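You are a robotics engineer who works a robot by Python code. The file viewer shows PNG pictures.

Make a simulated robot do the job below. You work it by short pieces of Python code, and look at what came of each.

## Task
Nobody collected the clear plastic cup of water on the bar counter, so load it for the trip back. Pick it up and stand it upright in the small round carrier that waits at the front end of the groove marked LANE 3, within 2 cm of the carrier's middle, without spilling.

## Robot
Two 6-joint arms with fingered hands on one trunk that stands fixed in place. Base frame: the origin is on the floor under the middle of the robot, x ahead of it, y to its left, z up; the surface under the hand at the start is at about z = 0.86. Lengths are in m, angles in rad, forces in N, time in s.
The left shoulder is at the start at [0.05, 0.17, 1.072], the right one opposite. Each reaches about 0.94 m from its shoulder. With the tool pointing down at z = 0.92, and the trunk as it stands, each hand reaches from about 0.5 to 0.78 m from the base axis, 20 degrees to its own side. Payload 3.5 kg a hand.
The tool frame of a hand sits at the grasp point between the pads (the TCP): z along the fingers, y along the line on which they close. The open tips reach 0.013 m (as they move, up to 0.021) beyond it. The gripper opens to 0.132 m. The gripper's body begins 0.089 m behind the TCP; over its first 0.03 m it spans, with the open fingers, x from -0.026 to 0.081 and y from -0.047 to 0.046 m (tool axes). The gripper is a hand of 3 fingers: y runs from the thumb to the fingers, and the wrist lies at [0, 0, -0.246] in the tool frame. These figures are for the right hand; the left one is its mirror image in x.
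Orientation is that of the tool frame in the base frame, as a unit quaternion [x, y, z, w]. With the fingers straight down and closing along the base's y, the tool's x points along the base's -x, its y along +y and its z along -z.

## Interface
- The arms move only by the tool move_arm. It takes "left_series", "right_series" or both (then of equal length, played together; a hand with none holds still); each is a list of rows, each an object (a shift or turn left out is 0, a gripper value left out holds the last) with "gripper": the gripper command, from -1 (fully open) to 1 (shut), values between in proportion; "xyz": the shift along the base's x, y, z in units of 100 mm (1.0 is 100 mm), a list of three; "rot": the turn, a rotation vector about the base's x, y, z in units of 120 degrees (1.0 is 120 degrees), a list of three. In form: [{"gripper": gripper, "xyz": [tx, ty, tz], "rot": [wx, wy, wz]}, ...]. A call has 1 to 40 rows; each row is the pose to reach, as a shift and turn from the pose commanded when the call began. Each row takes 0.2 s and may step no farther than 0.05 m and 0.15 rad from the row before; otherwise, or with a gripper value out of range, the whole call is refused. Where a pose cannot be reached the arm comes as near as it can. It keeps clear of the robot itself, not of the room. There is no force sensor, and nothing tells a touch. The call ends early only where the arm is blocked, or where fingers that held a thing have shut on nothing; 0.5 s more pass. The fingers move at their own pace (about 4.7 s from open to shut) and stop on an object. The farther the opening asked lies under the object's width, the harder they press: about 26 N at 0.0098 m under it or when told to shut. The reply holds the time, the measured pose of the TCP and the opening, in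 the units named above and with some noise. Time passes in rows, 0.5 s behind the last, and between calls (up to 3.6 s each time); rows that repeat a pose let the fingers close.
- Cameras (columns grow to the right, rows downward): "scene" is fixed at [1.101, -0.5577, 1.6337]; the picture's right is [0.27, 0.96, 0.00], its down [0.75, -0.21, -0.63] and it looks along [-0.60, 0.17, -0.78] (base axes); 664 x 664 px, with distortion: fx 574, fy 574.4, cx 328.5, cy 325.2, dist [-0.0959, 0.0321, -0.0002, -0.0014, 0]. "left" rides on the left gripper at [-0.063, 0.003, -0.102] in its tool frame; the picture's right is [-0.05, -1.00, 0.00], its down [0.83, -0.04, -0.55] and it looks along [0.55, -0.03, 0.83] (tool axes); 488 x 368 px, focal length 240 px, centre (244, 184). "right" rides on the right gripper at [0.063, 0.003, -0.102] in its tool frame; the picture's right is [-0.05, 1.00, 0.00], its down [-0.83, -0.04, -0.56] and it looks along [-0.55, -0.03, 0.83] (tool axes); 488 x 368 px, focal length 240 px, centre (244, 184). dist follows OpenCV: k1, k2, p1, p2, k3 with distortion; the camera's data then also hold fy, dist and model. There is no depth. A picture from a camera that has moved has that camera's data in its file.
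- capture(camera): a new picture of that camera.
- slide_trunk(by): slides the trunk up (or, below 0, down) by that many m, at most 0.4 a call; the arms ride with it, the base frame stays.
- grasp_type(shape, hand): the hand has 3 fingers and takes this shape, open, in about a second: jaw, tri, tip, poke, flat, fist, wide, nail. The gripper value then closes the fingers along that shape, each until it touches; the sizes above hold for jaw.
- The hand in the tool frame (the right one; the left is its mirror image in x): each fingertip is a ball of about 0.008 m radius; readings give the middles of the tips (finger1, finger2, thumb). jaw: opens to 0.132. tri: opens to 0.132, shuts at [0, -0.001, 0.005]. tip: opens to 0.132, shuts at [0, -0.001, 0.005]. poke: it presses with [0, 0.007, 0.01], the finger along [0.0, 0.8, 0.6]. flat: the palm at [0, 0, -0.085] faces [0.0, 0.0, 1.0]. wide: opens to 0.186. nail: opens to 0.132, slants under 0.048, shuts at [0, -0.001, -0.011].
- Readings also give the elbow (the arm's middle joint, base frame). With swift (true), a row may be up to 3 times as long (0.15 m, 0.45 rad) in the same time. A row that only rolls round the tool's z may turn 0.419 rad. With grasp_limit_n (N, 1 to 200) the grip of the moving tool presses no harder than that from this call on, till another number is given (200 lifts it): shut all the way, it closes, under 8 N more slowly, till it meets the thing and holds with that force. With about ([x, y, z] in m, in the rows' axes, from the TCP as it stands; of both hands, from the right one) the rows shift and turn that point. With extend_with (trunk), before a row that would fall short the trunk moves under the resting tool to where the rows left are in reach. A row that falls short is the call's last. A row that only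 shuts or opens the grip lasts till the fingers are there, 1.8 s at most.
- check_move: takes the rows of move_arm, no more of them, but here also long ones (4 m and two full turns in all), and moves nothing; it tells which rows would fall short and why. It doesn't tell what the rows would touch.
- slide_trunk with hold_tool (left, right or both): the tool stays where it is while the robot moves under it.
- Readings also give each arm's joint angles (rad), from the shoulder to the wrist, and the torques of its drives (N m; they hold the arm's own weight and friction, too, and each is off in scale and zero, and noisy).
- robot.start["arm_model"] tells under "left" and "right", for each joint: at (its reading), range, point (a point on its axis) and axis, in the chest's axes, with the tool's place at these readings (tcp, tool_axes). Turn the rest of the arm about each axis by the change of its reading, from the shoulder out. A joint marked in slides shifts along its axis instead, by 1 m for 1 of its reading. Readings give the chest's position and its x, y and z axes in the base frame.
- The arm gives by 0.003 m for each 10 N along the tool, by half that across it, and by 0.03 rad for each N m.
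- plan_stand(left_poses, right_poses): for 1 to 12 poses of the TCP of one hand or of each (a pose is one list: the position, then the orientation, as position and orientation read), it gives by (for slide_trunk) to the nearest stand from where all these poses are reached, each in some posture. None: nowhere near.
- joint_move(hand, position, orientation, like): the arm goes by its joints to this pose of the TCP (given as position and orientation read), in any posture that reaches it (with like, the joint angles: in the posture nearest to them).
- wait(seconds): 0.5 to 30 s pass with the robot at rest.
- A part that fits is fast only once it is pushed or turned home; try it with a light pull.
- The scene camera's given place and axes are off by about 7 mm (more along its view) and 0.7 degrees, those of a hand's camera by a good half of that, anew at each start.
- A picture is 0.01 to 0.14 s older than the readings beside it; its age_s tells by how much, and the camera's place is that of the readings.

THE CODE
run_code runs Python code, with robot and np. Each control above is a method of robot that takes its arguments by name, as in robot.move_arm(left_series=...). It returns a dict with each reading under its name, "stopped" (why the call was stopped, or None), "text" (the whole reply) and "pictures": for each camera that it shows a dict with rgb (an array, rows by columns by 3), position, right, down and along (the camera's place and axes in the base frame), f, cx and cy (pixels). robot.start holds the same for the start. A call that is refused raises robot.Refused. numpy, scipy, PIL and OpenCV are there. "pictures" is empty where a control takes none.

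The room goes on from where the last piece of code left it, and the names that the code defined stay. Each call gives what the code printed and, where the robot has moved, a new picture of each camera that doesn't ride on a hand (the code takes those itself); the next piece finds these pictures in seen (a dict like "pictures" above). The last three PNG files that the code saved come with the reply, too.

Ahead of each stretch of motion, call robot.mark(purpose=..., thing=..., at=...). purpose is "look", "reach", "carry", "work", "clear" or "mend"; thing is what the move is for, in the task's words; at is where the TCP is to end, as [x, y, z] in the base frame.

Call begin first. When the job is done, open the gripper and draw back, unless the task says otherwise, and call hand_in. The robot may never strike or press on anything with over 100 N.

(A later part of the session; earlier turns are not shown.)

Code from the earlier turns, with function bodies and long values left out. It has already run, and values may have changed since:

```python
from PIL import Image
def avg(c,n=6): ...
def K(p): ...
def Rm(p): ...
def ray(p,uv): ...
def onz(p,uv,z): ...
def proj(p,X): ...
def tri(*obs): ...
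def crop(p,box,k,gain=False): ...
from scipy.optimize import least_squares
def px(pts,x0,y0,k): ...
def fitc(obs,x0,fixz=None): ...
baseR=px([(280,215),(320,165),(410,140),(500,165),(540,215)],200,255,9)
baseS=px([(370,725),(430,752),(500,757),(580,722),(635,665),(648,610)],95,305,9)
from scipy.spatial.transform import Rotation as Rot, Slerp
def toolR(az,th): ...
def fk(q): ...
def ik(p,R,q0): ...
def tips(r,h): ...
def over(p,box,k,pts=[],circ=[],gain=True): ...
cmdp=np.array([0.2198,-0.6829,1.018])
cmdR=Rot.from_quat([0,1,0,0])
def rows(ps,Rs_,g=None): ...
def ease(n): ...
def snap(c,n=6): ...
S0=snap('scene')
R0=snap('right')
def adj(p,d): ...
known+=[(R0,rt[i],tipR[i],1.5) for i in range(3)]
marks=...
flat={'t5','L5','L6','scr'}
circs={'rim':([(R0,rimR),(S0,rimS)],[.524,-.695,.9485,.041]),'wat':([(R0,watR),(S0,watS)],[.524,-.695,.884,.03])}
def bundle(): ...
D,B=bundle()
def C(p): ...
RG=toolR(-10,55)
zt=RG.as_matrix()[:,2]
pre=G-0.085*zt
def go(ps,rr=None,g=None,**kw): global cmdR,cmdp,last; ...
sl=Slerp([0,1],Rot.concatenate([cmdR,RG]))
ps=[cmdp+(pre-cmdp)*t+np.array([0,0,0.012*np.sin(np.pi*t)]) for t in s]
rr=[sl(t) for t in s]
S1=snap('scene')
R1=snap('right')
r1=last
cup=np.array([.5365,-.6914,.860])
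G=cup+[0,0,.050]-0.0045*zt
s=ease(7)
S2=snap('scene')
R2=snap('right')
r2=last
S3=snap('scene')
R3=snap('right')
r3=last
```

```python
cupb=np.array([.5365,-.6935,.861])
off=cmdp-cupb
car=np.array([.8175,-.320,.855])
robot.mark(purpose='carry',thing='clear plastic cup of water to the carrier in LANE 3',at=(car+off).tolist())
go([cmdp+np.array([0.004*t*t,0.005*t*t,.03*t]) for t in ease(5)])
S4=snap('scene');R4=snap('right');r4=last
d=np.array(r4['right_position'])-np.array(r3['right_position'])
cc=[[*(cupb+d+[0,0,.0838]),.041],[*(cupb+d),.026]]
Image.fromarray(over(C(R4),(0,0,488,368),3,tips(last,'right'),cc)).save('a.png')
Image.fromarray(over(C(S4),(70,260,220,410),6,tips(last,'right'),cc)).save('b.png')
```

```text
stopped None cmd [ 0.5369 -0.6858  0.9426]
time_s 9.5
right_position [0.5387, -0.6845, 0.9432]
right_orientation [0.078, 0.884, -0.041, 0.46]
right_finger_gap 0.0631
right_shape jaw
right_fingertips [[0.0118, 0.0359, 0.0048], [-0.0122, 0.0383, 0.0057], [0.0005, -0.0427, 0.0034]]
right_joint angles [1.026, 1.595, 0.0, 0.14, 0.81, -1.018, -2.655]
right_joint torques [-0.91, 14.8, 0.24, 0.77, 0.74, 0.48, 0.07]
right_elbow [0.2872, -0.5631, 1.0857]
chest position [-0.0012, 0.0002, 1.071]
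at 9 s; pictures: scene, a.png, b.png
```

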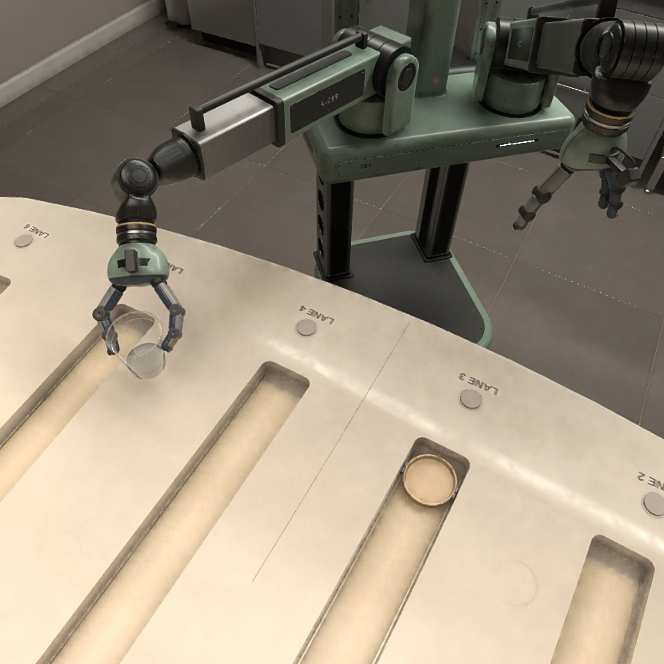

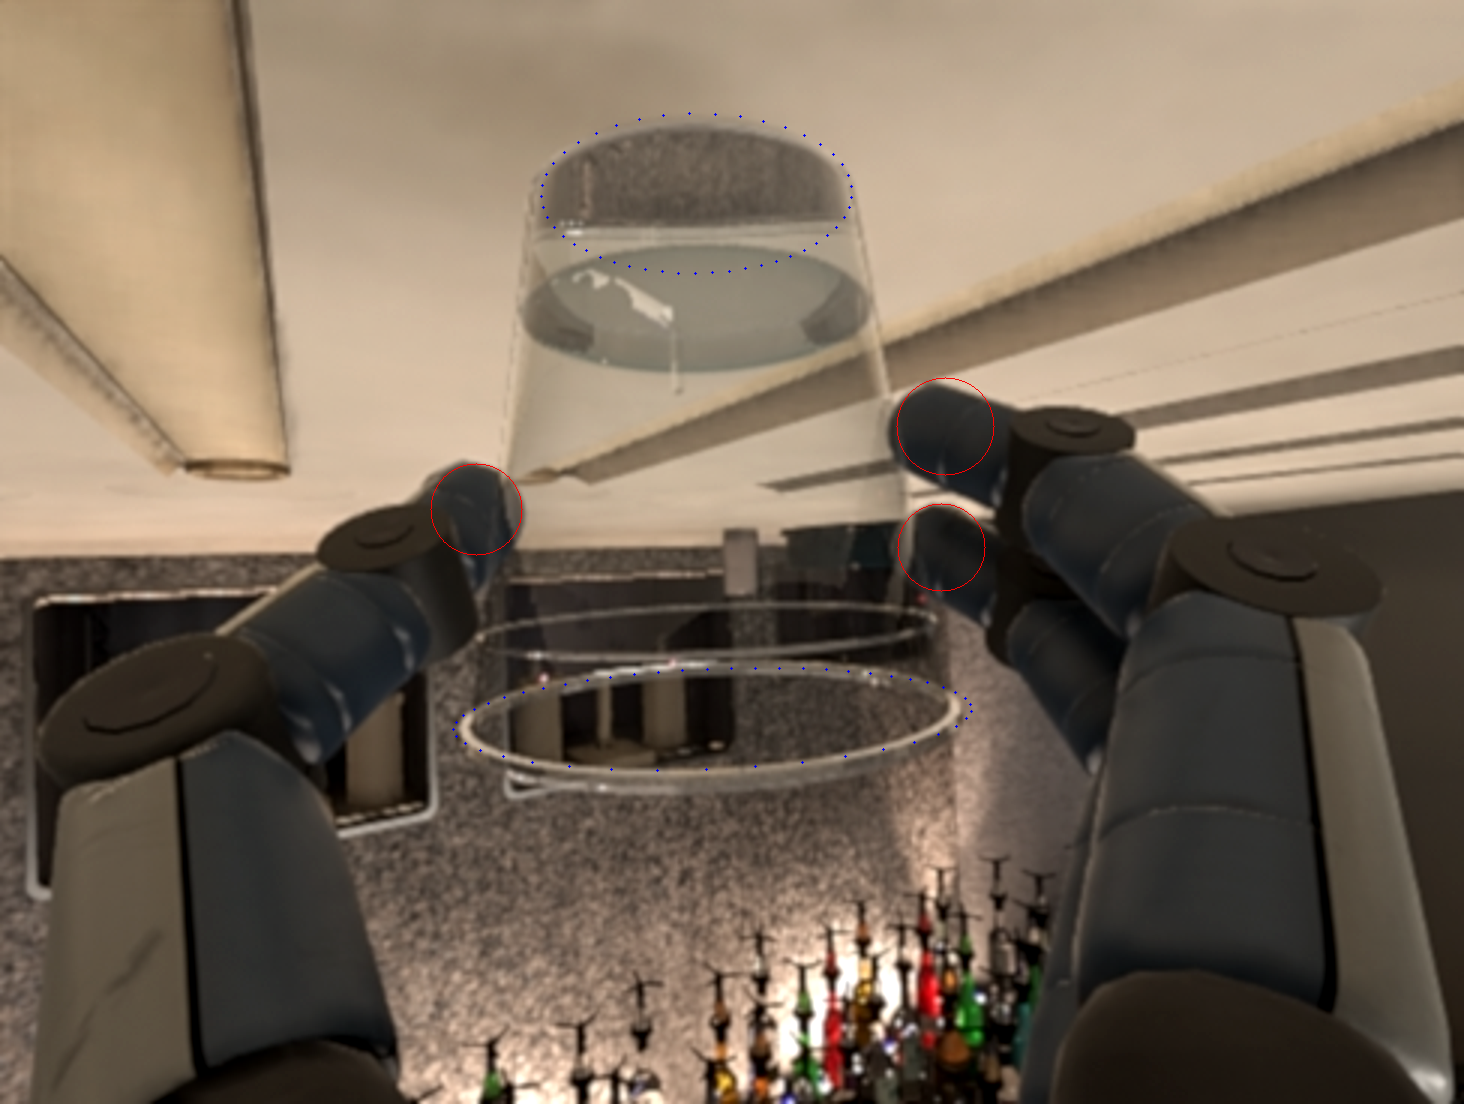

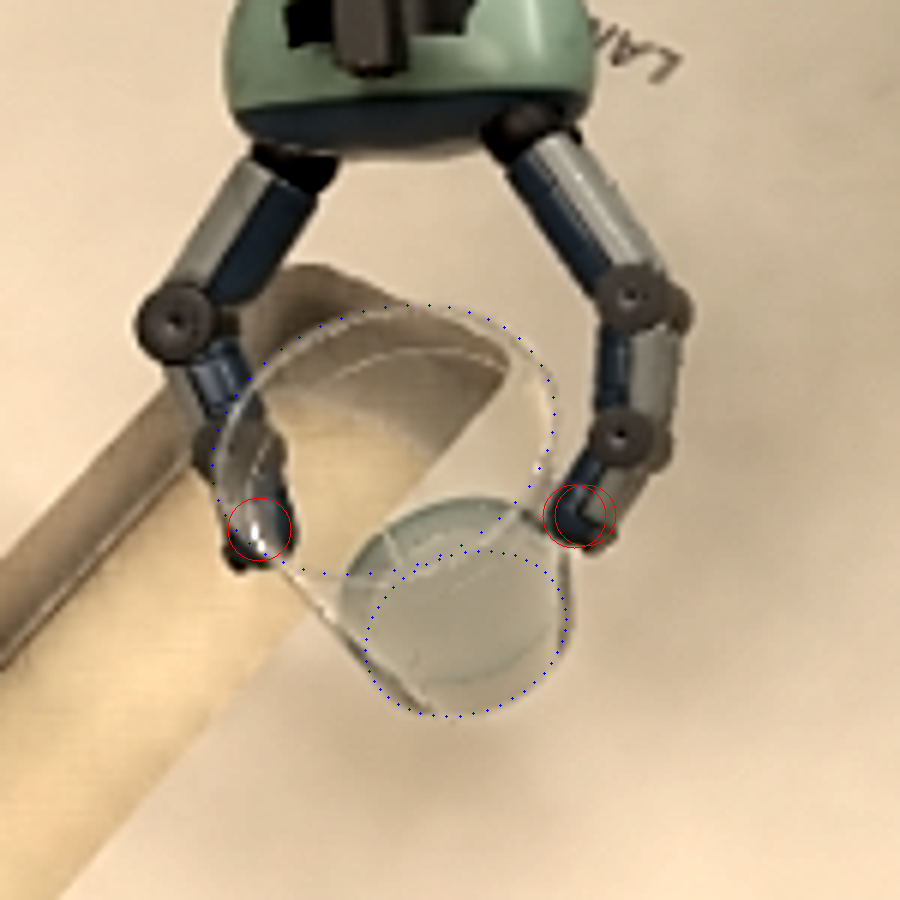

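```python
tgt=car+off
u=(tgt-cmdp)[:2];u/=np.linalg.norm(u)
H=np.r_[tgt[:2]-0.065*u-np.array([.008,0]),0.9126+.033]
n=20;t=np.arange(1,n+1)/n;s=0.5*ease(n)+0.5*(10*t**3-15*t**4+6*t**5)
ps=[cmdp+(H-cmdp)*k+np.array([0,0,.02*np.sin(np.pi*k)]) for k in s]
ck=robot.check_move(right_series=rows(ps,[cmdR]*n))['text'];print(ck)
assert 'every row is in reach' in ck
go(ps)
S5=snap('scene');R5=snap('right');r5=last
d=np.array(r5['right_position'])-np.array(r3['right_position'])
cc=[[*(cupb+d+[0,0,.0838]),.041],[*(cupb+d),.026],[.8186,-.3208,.86,.0389]]
Image.fromarray(over(C(R5),(0,0,488,368),3,tips(last,'right'),cc)).save('a.png')
Image.fromarray(over(C(S5),(330,370,480,520),6,tips(last,'right'),cc)).save('b.png')
Image.fromarray(crop(R5,(240,0,420,110),8,True)).save('c.png')
```

```text
every row is in reach
right fingertips at the last pose, as now bent (base frame): [[0.77, -0.332, 0.934], [0.784, -0.333, 0.953], [0.763, -0.411, 0.944]]
stopped None cmd [ 0.7668 -0.3692  0.9456]
time_s 14.5
right_position [0.767, -0.3689, 0.9468]
right_orientation [0.078, 0.884, -0.041, 0.46]
right_finger_gap 0.0631
right_shape jaw
right_fingertips [[0.0118, 0.0359, 0.0048], [-0.0122, 0.0383, 0.0057], [0.0005, -0.0427, 0.0034]]
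right_joint angles [0.304, 1.602, 0.0, 0.124, 0.175, -0.653, -1.784]
right_joint torques [-0.34, 13.83, 0.42, 0.37, 0.23, 0.92, -0.01]
right_elbow [0.4724, -0.3029, 1.085]
chest position [-0.0009, 0.0006, 1.071]
at 15 s; pictures: scene, a.png, b.png, c.png
```

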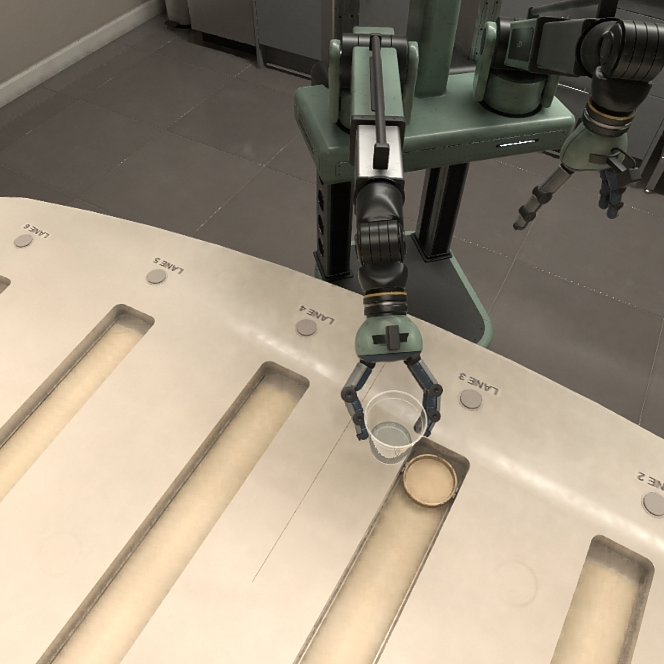

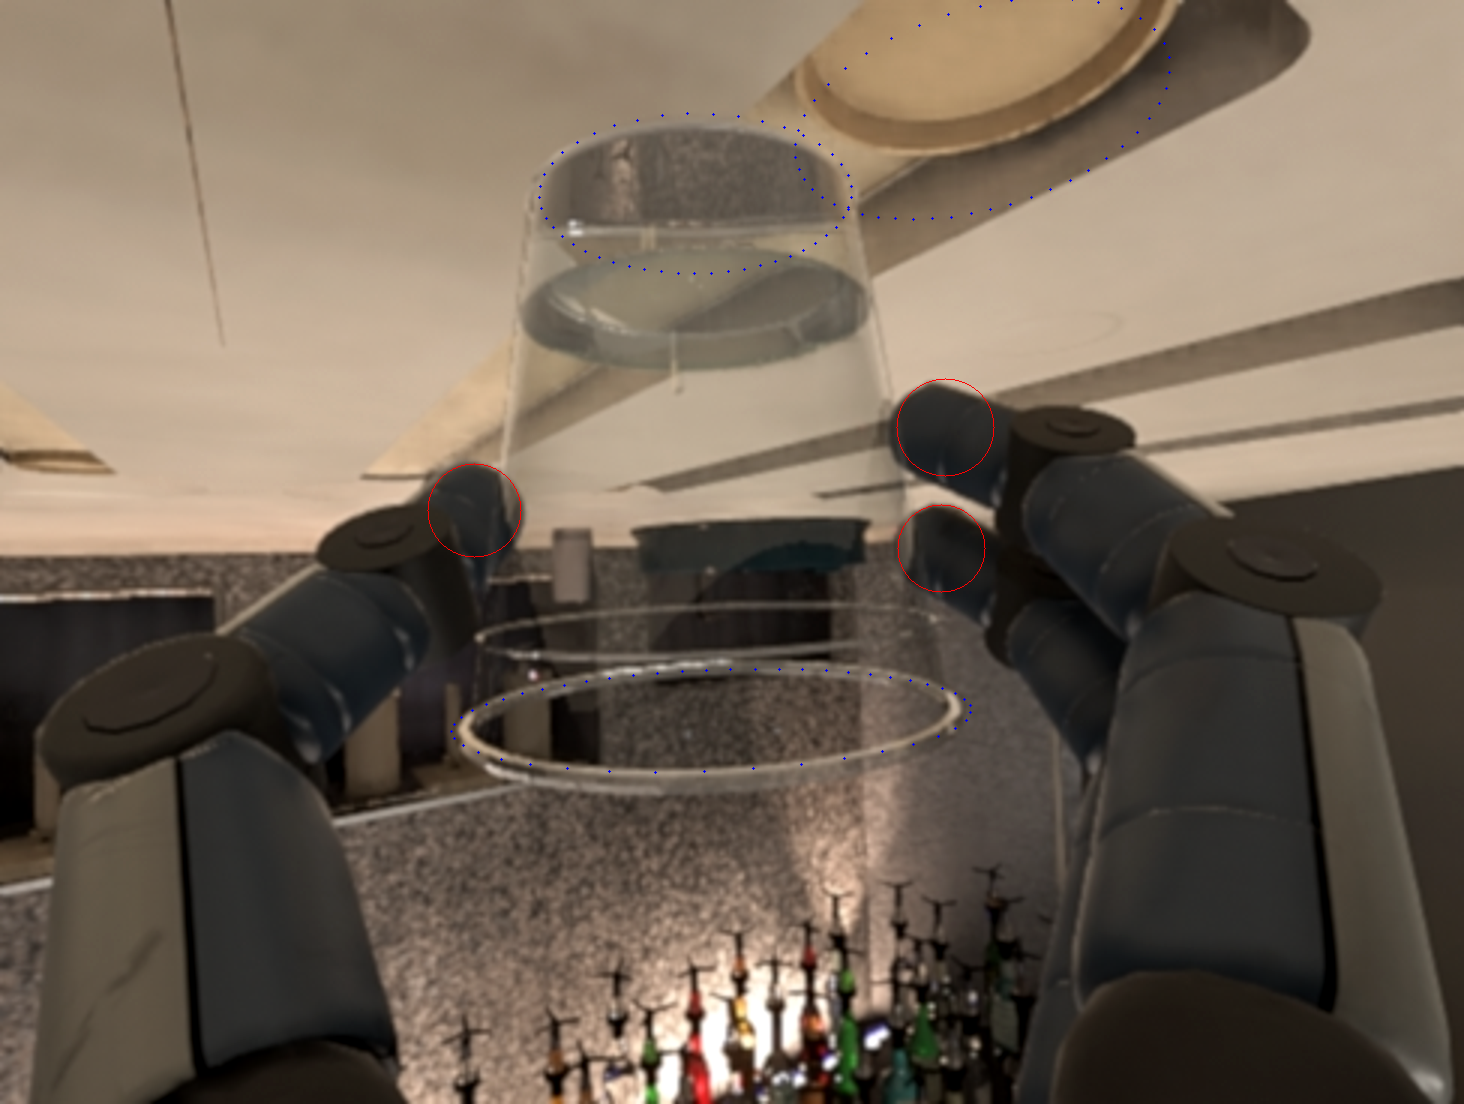

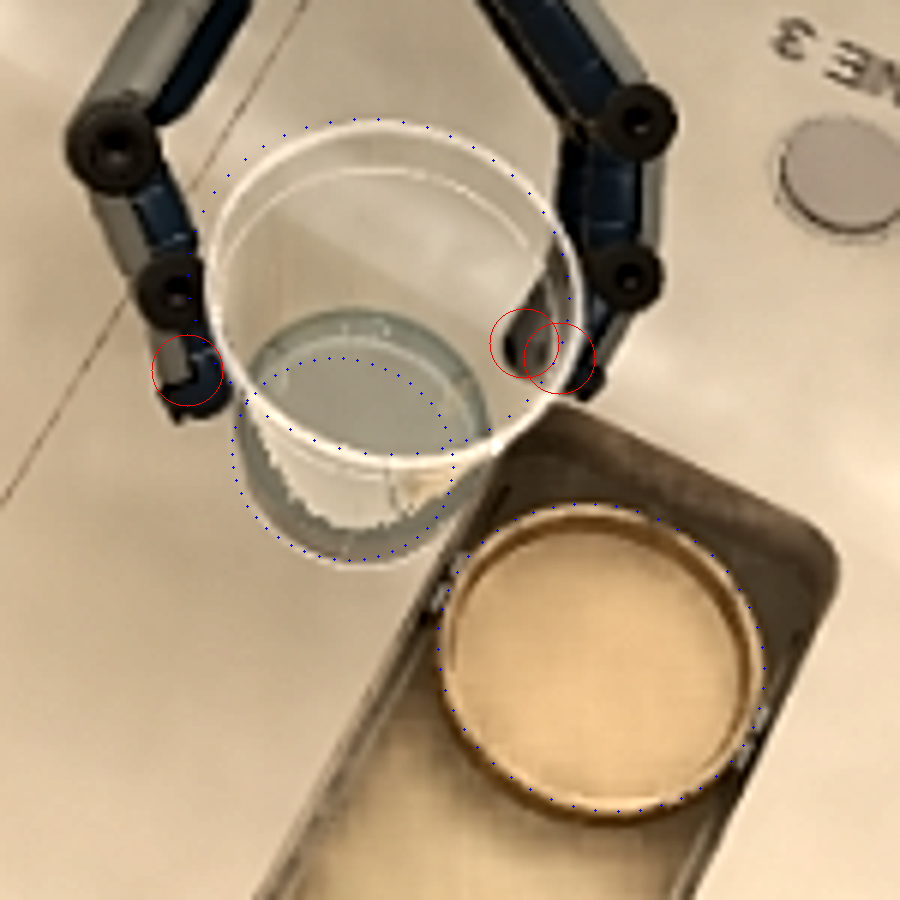

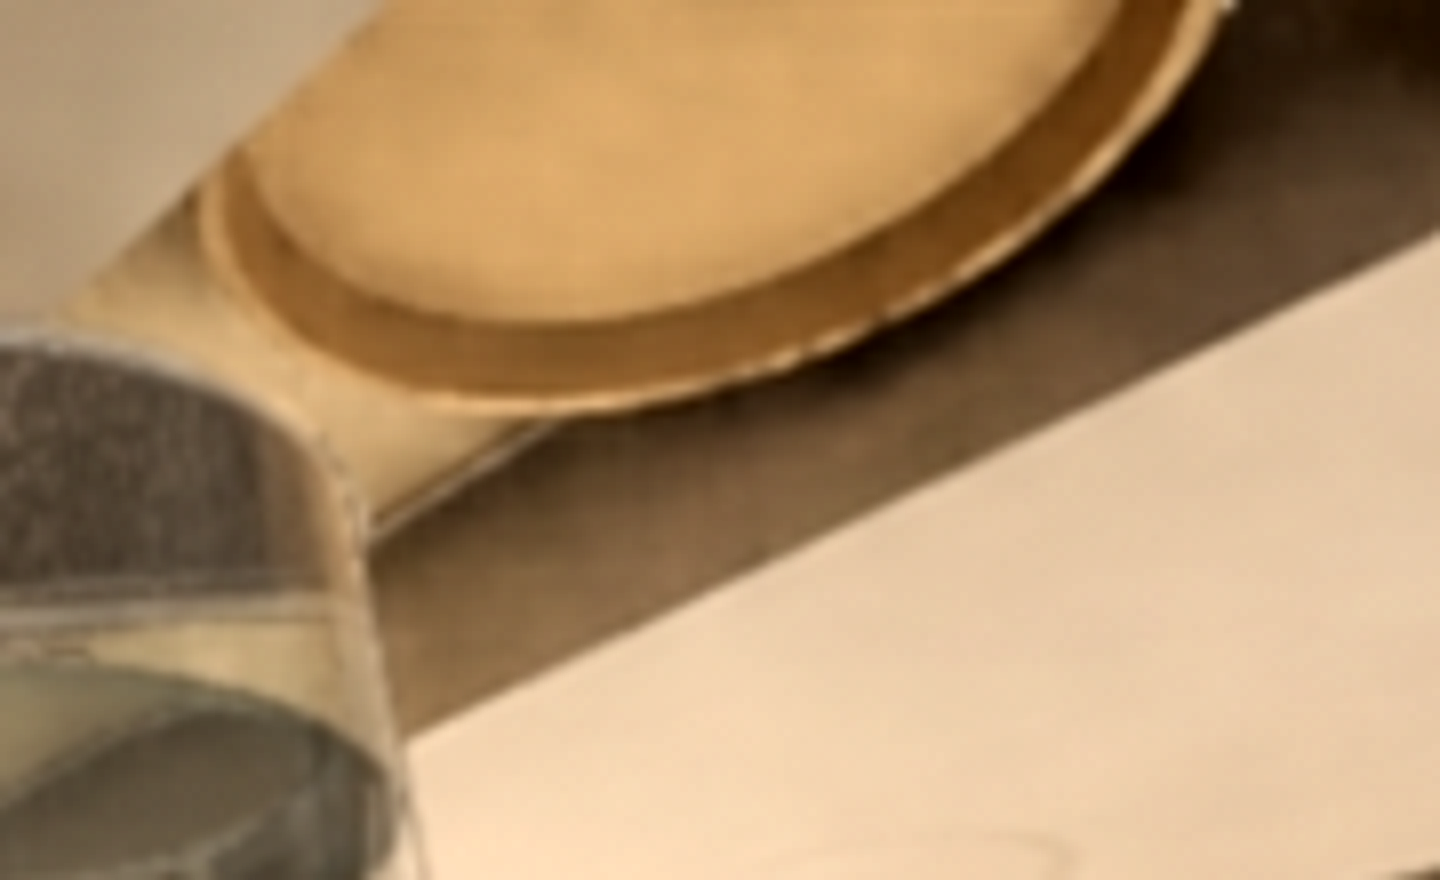

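```python
carR=px([(198,215),(215,268),(270,335),(350,380),(450,408),(560,417),(680,398),(800,365),(920,308),(1040,233),(1140,140),(1200,62)],240,0,8)
floR=px([(250,165),(280,225),(350,280),(450,313),(560,322),(680,305),(800,268),(900,215),(1000,145),(1080,65),(1115,10)],240,0,8)
carS2=px([(163,470),(185,380),(240,310),(320,268),(390,258),(480,277),(570,335),(630,420),(652,520),(630,620),(570,688),(490,722),(420,727),(330,707),(240,650),(185,570)],385,425,9)
floS=px([(187,480),(205,405),(255,345),(320,312),(390,302),(470,318),(545,365),(595,435),(615,515),(608,590)],385,425,9)
circs['car']=([(R5,carR),(S0,carS2)],[.813,-.317,.846,.039])
circs['flo']=([(R5,floR),(S0,floS)],[.813,-.317,.839,.036])
t5=tips(r5,'right');t3=tips(r3,'right');t1=tips(r1,'right');t2=tips(r2,'right')
known+=[(S5,t5[2],px([(196,380)],330,370,6)[0],.8),(S5,t5[0],px([(536,346)],330,370,6)[0],.8)]
known+=[(S1,t1[2],px([(397,505)],20,200,5)[0],.8),(S2,t2[2],px([(436,797)],20,200,5)[0],.8)]
for P_,T_,U_ in [(R1,t1,[(1105,423),(1078,545),(362,517)]),(R2,t2,[(1056,427),(1029,548),(408,512)])]:
    known+=[(P_,T_[i],px(U_,0,0,3)[i],1.5) for i in range(3)]
rimR2=px([(468,722),(520,692),(620,672),(720,663),(830,665),(920,678),(977,703),(930,735),(830,760),(700,770),(580,765),(500,748)],0,0,3)
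circs['rim'][0].append((R2,rimR2))
marks['scr2']=[(S0,(253,580)),(R5,px([(223,346)],0,0,3)[0])];flat.add('scr2')
print(tri((C(S0),(253,580)),(C(R5),px([(223,346)],0,0,3)[0])))
D,B=bundle()
# cup rim as held now
rimS5=px([(203,275),(225,200),(290,142),(380,120),(470,145),(545,210),(583,300),(565,385),(500,448),(410,470),(320,450),(240,385)],330,370,6)
rimR5=px([(460,730),(520,692),(620,670),(720,661),(830,665),(910,680),(962,708),(920,745),(830,770),(700,783),(580,778),(500,760)],0,0,3)
def fitpx(obs,x0):
    def res(c):
        t=np.linspace(0,2*np.pi,721);X=np.c_[c[0]+c[3]*np.cos(t),c[1]+c[3]*np.sin(t),c[2]+0*t];r=[]
        for p,pts in obs:
            U=proj(p,X);a=U[:-1];e=U[1:]-a
            for uv in pts:
                w=np.array(uv)-a;tt=np.clip((w*e).sum(1)/(e*e).sum(1),0,1);dd=np.linalg.norm(w-e*tt[:,None],axis=1);j=dd.argmin()
                r.append(dd[j]*np.sign(e[j,0]*w[j,1]-e[j,1]*w[j,0]))
        return r
    s=least_squares(res,x0,x_scale=.005);return s.x,np.std(s.fun)
held=fitpx([(C(S5),rimS5),(C(R5),rimR5)],cc[0]);print('held',held,'pred',cc[0],cmdp)
baseR2=px([(548,175),(580,145),(640,124),(700,118),(770,123),(830,145),(860,175)],0,0,3)
baseR1=px([(622,148),(650,123),(715,111),(780,120),(808,145)],0,0,3)
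print('base',fitpx([(C(R2),baseR2),(C(R1),baseR1),(C(S0),baseS),(C(R0),baseR)],[.537,-.691,.86,.027]))
cc2=[B['car'],B['flo'],held[0]]
Image.fromarray(over(C(R5),(0,0,488,368),3,t5,cc2)).save('a.png')
Image.fromarray(over(C(S5),(330,370,480,520),6,t5,cc2)).save('b.png')
```

```text
(array([ 0.8881, -0.5916,  0.8606]), [np.float64(0.0021080662517154133), np.float64(0.002108066251715592)])
{'scene': array([-0.0049, -0.0024,  0.0063, -0.0125,  0.0073, -0.0118]), 'right': array([ 0.0017,  0.0027, -0.0014,  0.0022,  0.0047, -0.0061]), 'left': array([ 0.0028, -0.0021, -0.0041,  0.0025,  0.0038, -0.0004])} 
top 0.8599857982523142 0.0009186517061023128 rms 0.5232153292849487 max 2.1624553015726633 22
b5 [ 0.3211 -0.6629  0.8617]
t5 [ 0.2792 -0.6591  0.8601]
L5 [ 0.317  -0.6135  0.8601]
L6 [ 0.1489 -0.8622  0.8599]
scr [ 0.5426 -0.254   0.8599]
scr2 [ 0.8876 -0.5935  0.8599]
rim [ 0.5364 -0.6923  0.9448  0.041 ] [0.0009 0.0005 0.0004 0.0003]
wat [ 0.5353 -0.6923  0.8795  0.0294] [0.0011 0.0009 0.001  0.0006]
car [ 0.8132 -0.3187  0.8444  0.0399] [0.0008 0.0005 0.0007 0.0004]
flo [ 0.8129 -0.3191  0.8378  0.0354] [0.001  0.0005 0.0011 0.0007]
held (array([ 0.7712, -0.373 ,  0.9793,  0.0417]), np.float64(1.416358299347802)) pred [np.float64(0.7689), np.float64(-0.37240000000000006), np.float64(0.9783999999999999), 0.041] [ 0.7668 -0.3692  0.9456]
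base (array([ 0.5361, -0.6924,  0.8617,  0.0273]), np.float64(0.42686126645247874))
at 15 s; pictures: a.png, b.png
```

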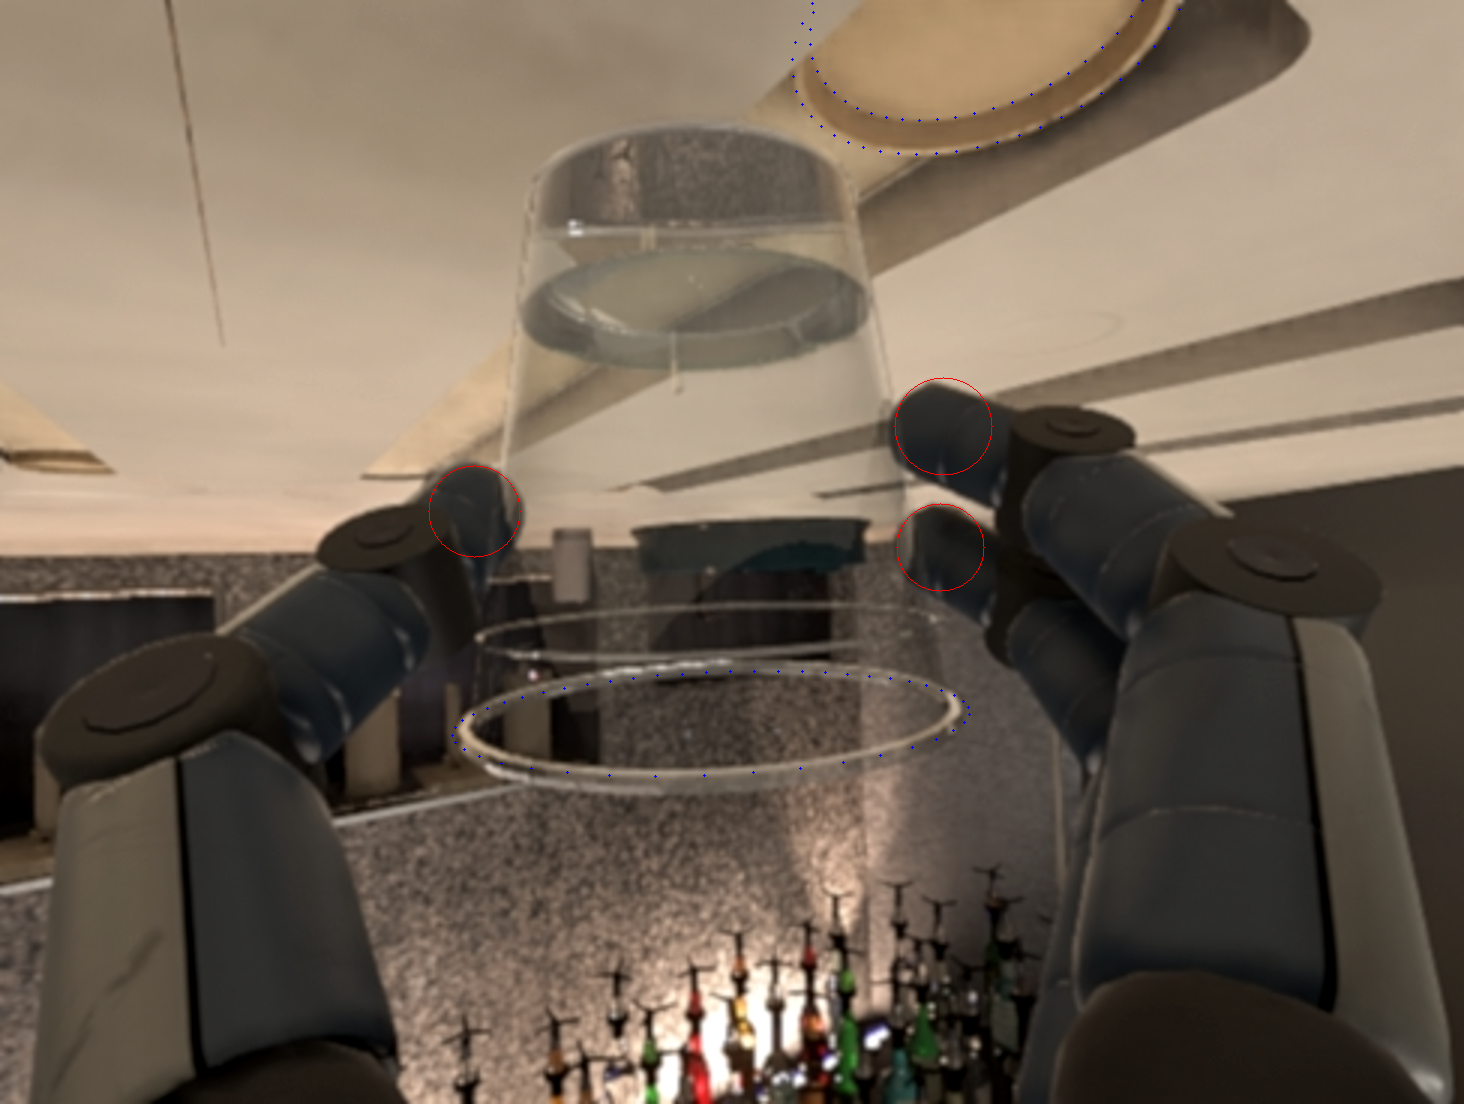

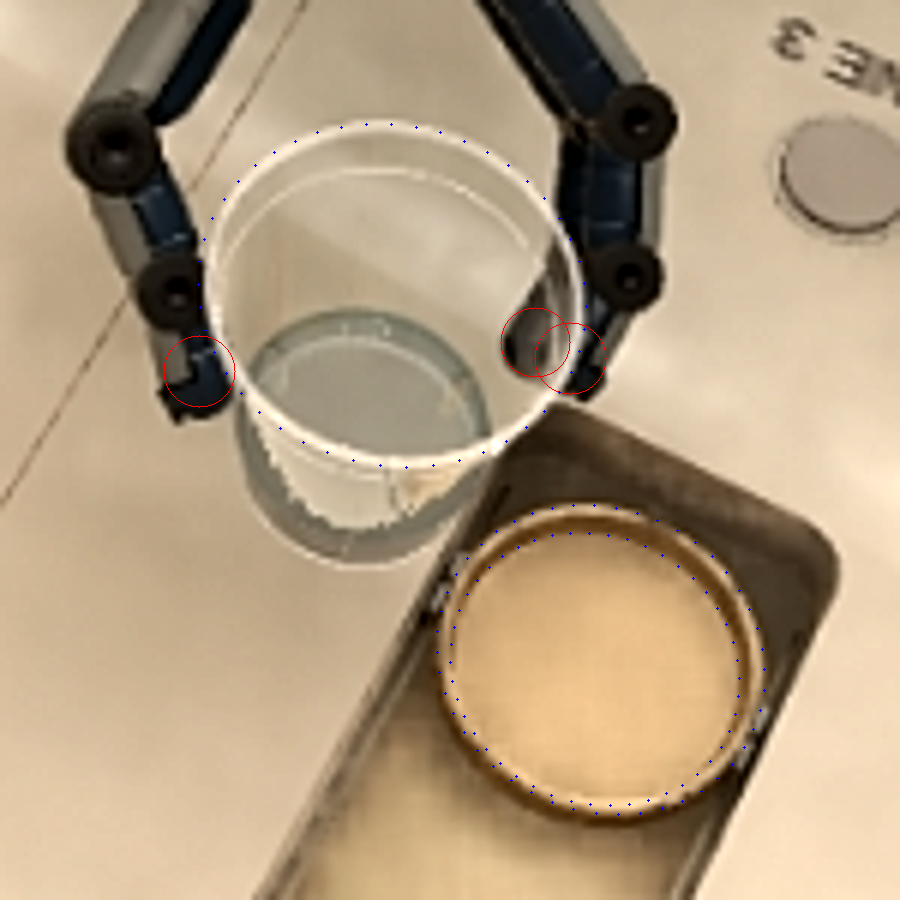

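```python
T=np.array([.8100,-.3157,.8893])
robot.mark(purpose='carry',thing='clear plastic cup of water into the carrier in LANE 3',at=T.tolist())
n=15;i=np.arange(1,n+1)
sx=0.5-0.5*np.cos(np.pi*np.clip(i/7,0,1))
sz=np.array([0,.01,.04,.10,.19,.31,.44,.57,.69,.79,.87,.925,.962,.987,1])
ps=[cmdp+(T-cmdp)*np.array([a,a,b]) for a,b in zip(sx,sz)]
go(ps)
S6=snap('scene');R6=snap('right');r6=last
d=np.array(r6['right_position'])-np.array(r5['right_position'])
cc=[B['car'],held[0]+np.r_[d,0]]
Image.fromarray(over(C(R6),(0,0,488,368),3,tips(last,'right'),cc)).save('a.png')
Image.fromarray(over(C(S6),(365,390,515,540),6,tips(last,'right'),cc)).save('b.png')
```

```text
stopped None cmd [ 0.81   -0.3157  0.8893]
time_s 17.9
right_position [0.8098, -0.3138, 0.8911]
right_orientation [0.078, 0.883, -0.04, 0.461]
right_finger_gap 0.0631
right_shape jaw
right_fingertips [[0.0118, 0.0359, 0.0048], [-0.0122, 0.0383, 0.0057], [0.0005, -0.0427, 0.0034]]
right_joint angles [0.192, 1.503, 0.0, 0.152, 0.028, -0.541, -1.604]
right_joint torques [-0.85, 13.08, 0.28, -1.97, 0.03, 0.71, 0.03]
right_elbow [0.5128, -0.26, 1.0397]
chest position [-0.001, 0.0007, 1.071]
at 18 s; pictures: scene, a.png, b.png
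```

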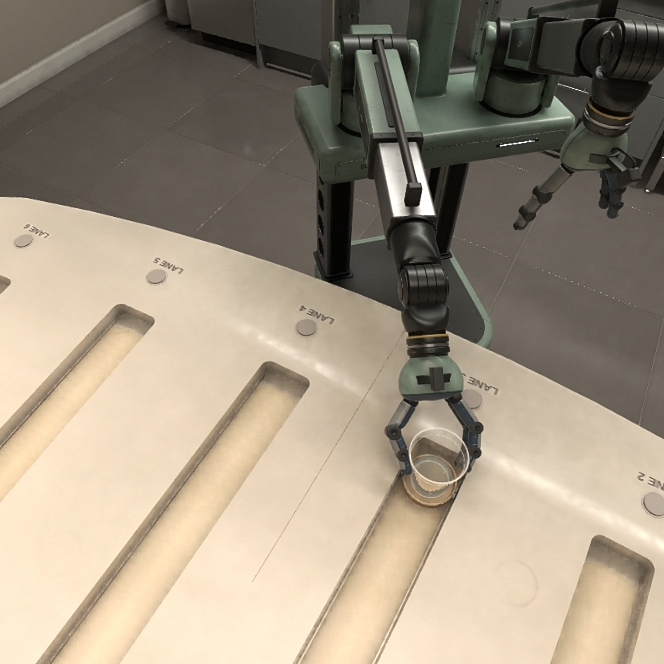

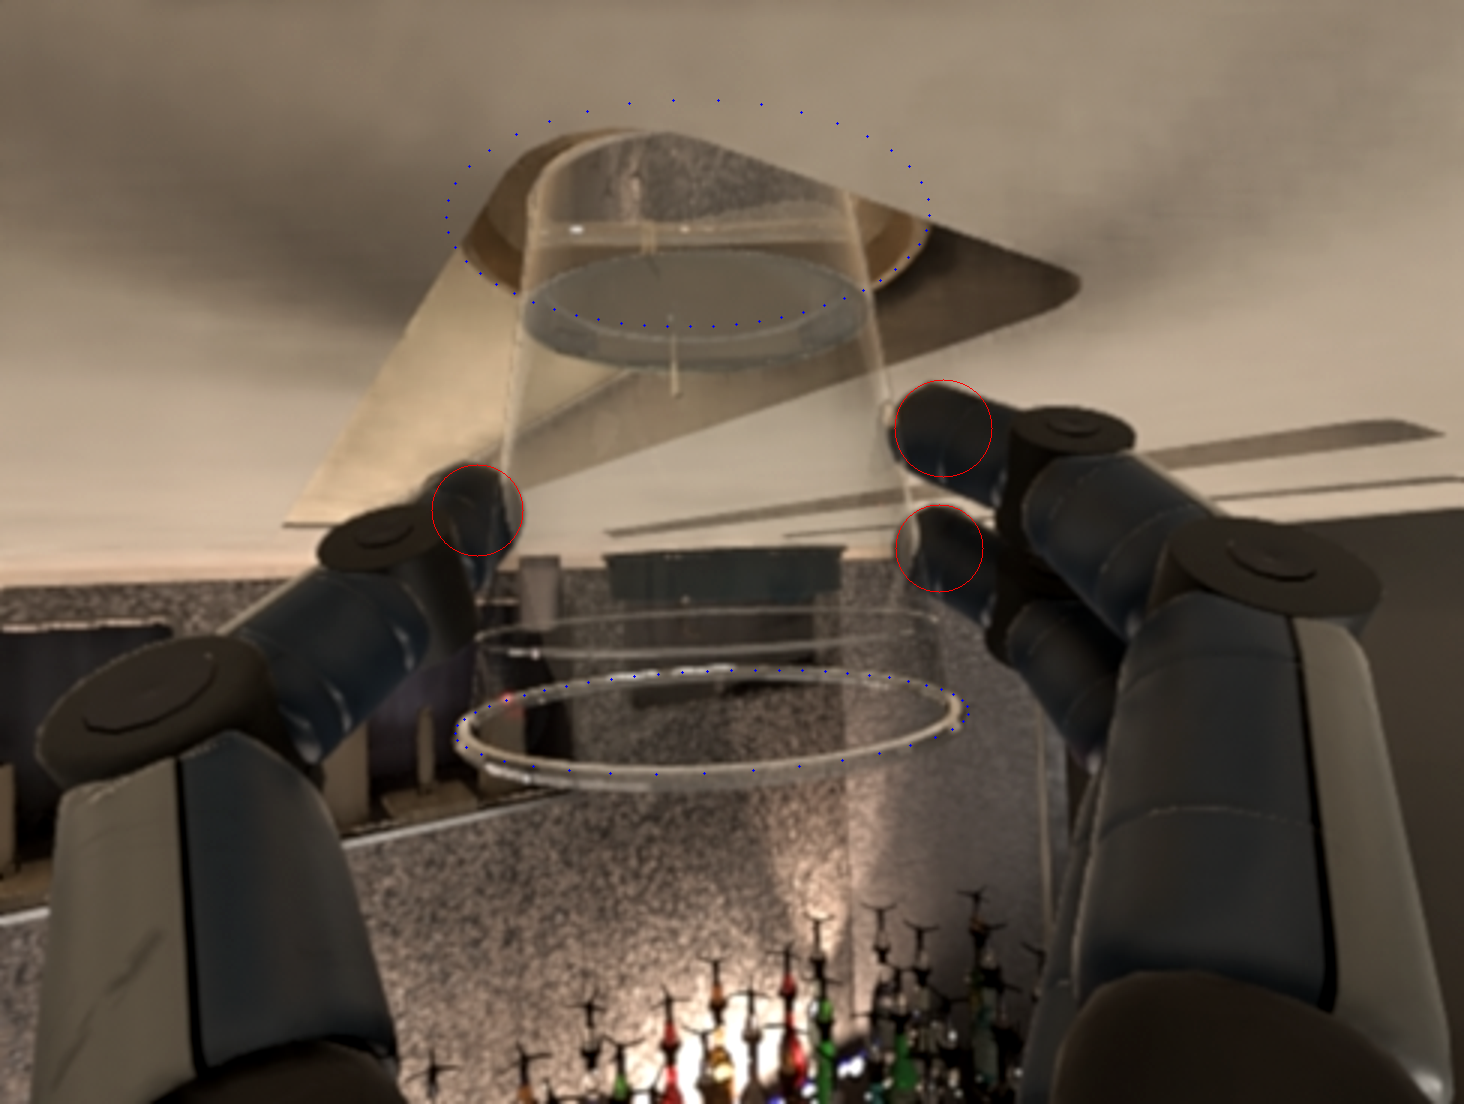

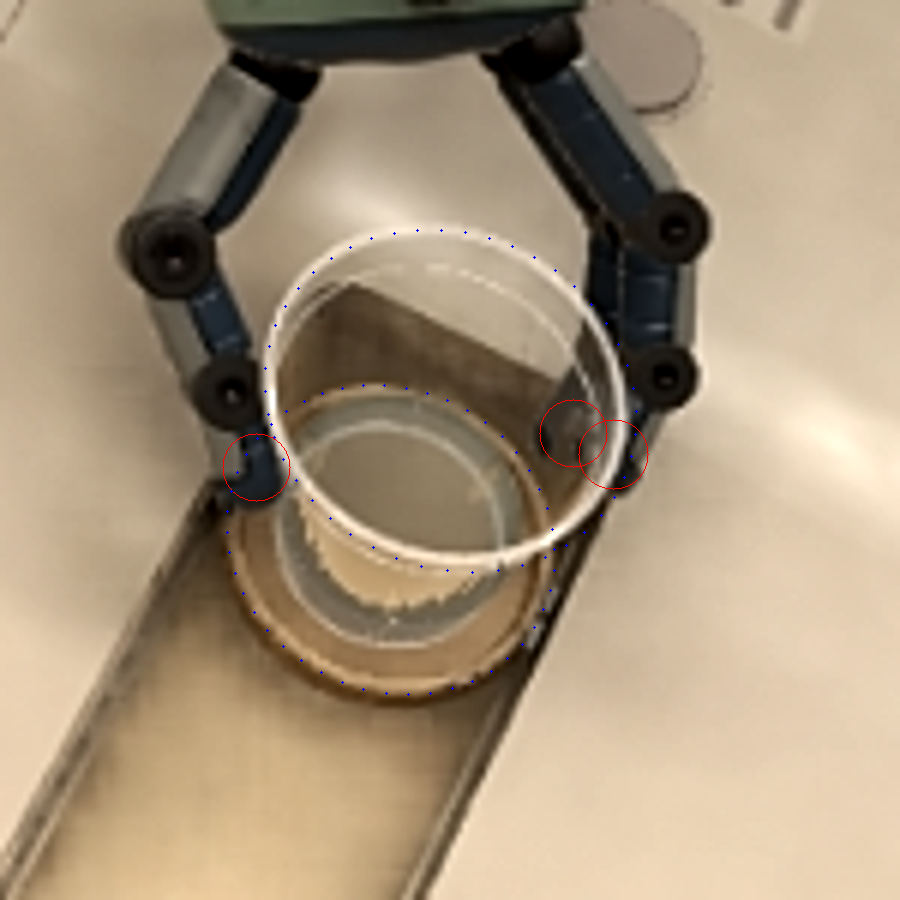

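```python
E=cmdp-0.13*zt+np.array([0,0,.03])
robot.mark(purpose='clear',thing='clear plastic cup of water in the carrier',at=E.tolist())
go([cmdp],None,-0.65)
assert last['right_finger_gap']>0.1
go([cmdp-0.13*zt*t+np.array([0,0,.03*t*t]) for t in ease(9)],None,-1)
S7=snap('scene');R7=snap('right');r7=last
fl=B['flo']
cc=[B['car'],[fl[0],fl[1],fl[2]+.0842,.041],[*fl[:3],.0273]]
Image.fromarray(over(C(R7),(0,0,488,368),3,[],cc)).save('a.png')
Image.fromarray(over(C(S7),(365,390,515,540),6,[],cc)).save('b.png')
```

```text
stopped None cmd [ 0.81   -0.3157  0.8893]
time_s 19.4
right_position [0.8106, -0.3155, 0.8915]
right_orientation [0.078, 0.884, -0.04, 0.46]
right_finger_gap 0.1086
right_shape jaw
right_fingertips [[0.0122, 0.0637, 0.0056], [-0.0122, 0.0622, 0.0048], [-0.0001, -0.0648, 0.0042]]
right_joint angles [0.192, 1.501, 0.0, 0.152, 0.028, -0.541, -1.604]
right_joint torques [-0.55, 14.55, 0.34, -2.28, 0.05, 0.82, 0.06]
right_elbow [0.5128, -0.26, 1.0397]
chest position [-0.0009, 0.0007, 1.071]
stopped None cmd [ 0.7051 -0.2972  0.9939]
time_s 21.7
right_position [0.7051, -0.2961, 0.9937]
right_orientation [0.078, 0.884, -0.04, 0.46]
right_finger_gap 0.132
right_shape jaw
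right_fingertips [[0.0121, 0.0739, 0.0052], [-0.0117, 0.0743, 0.005], [0.0001, -0.0752, 0.0041]]
right_joint angles [0.197, 1.707, 0.0, 0.049, 0.028, -0.745, -1.604]
right_joint torques [-0.67, 12.34, 0.3, 3.14, 0.07, 0.77, 0.01]
right_elbow [0.4097, -0.2441, 1.1216]
chest position [-0.0011, 0.0007, 1.0709]
at 22 s; pictures: scene, a.png, b.png
```

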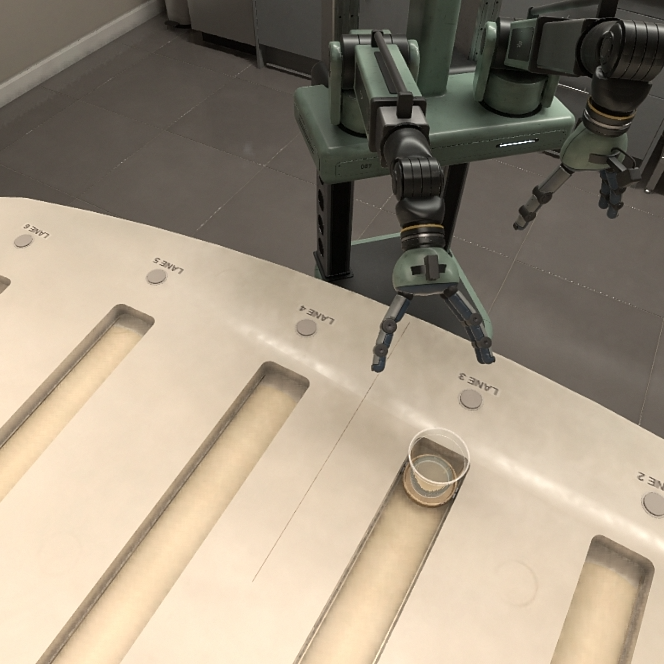

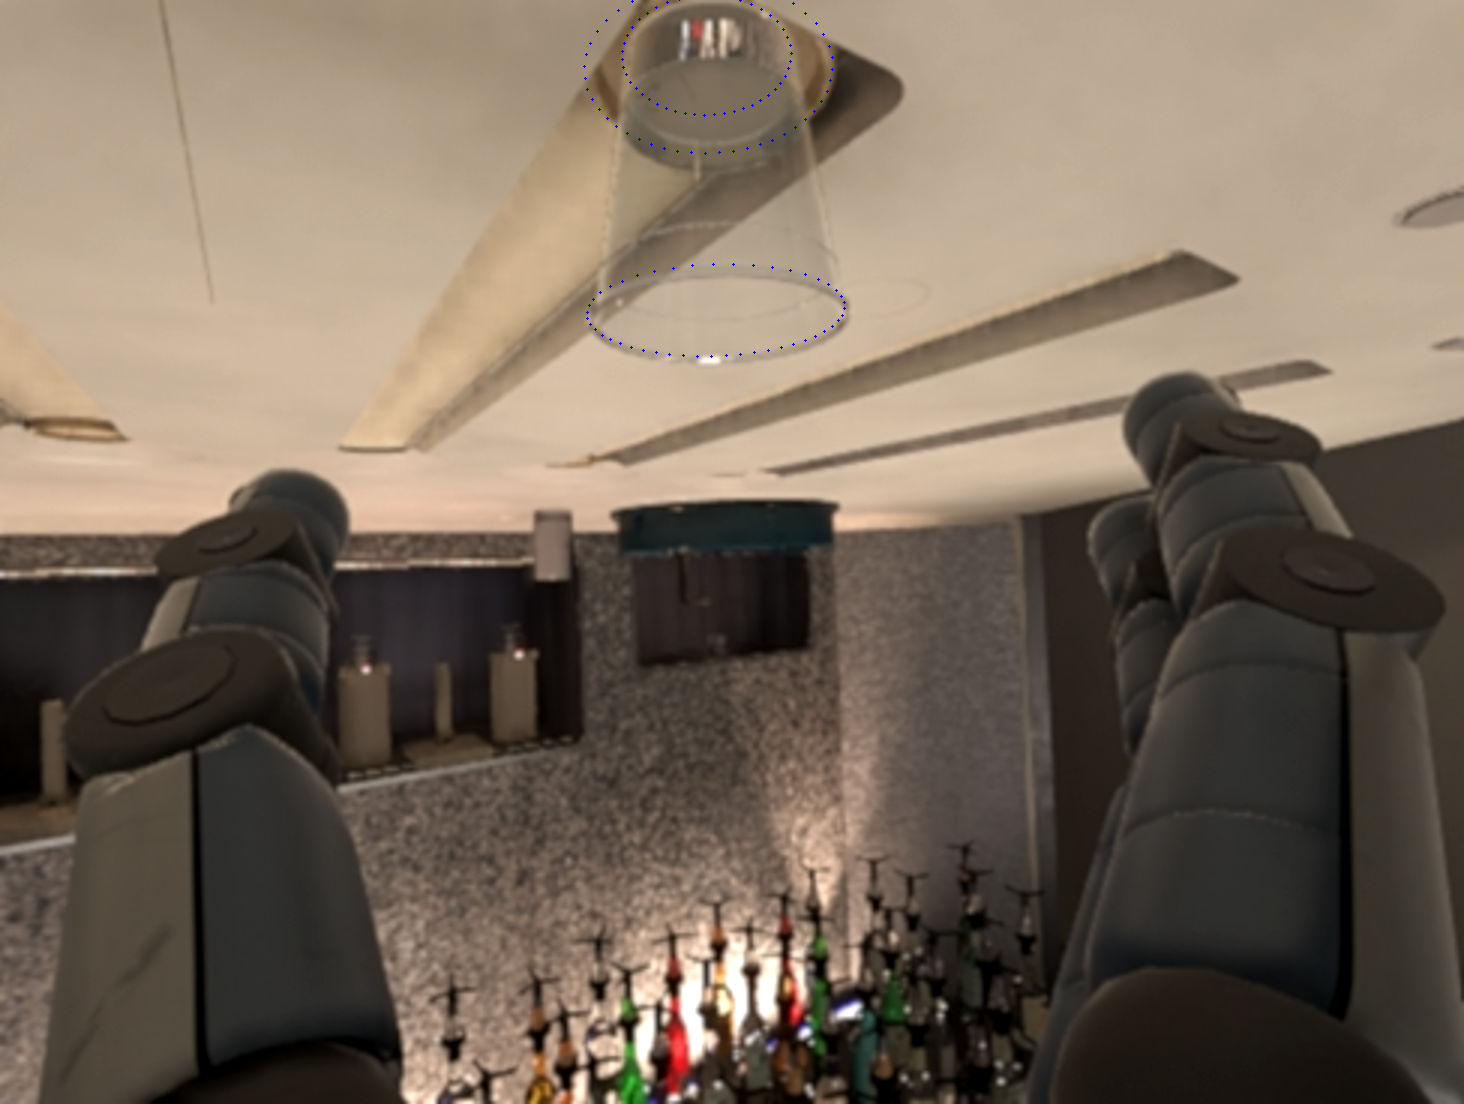

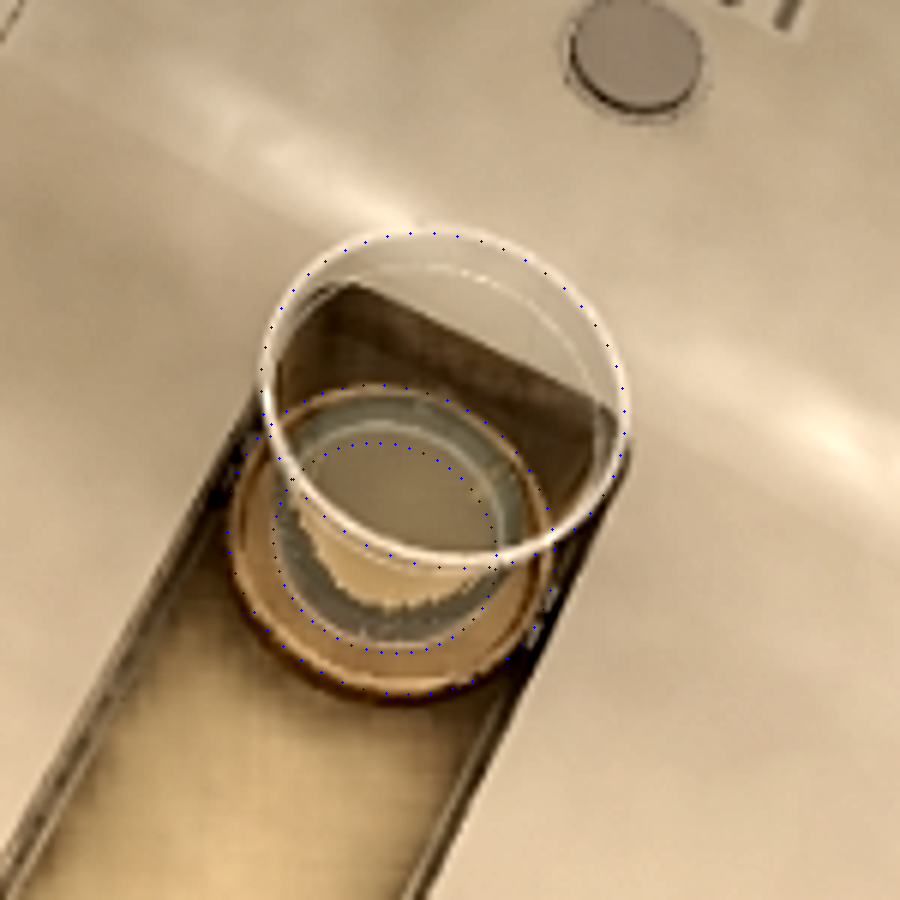

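Request:
hand_in()

```text
Handed in.
```

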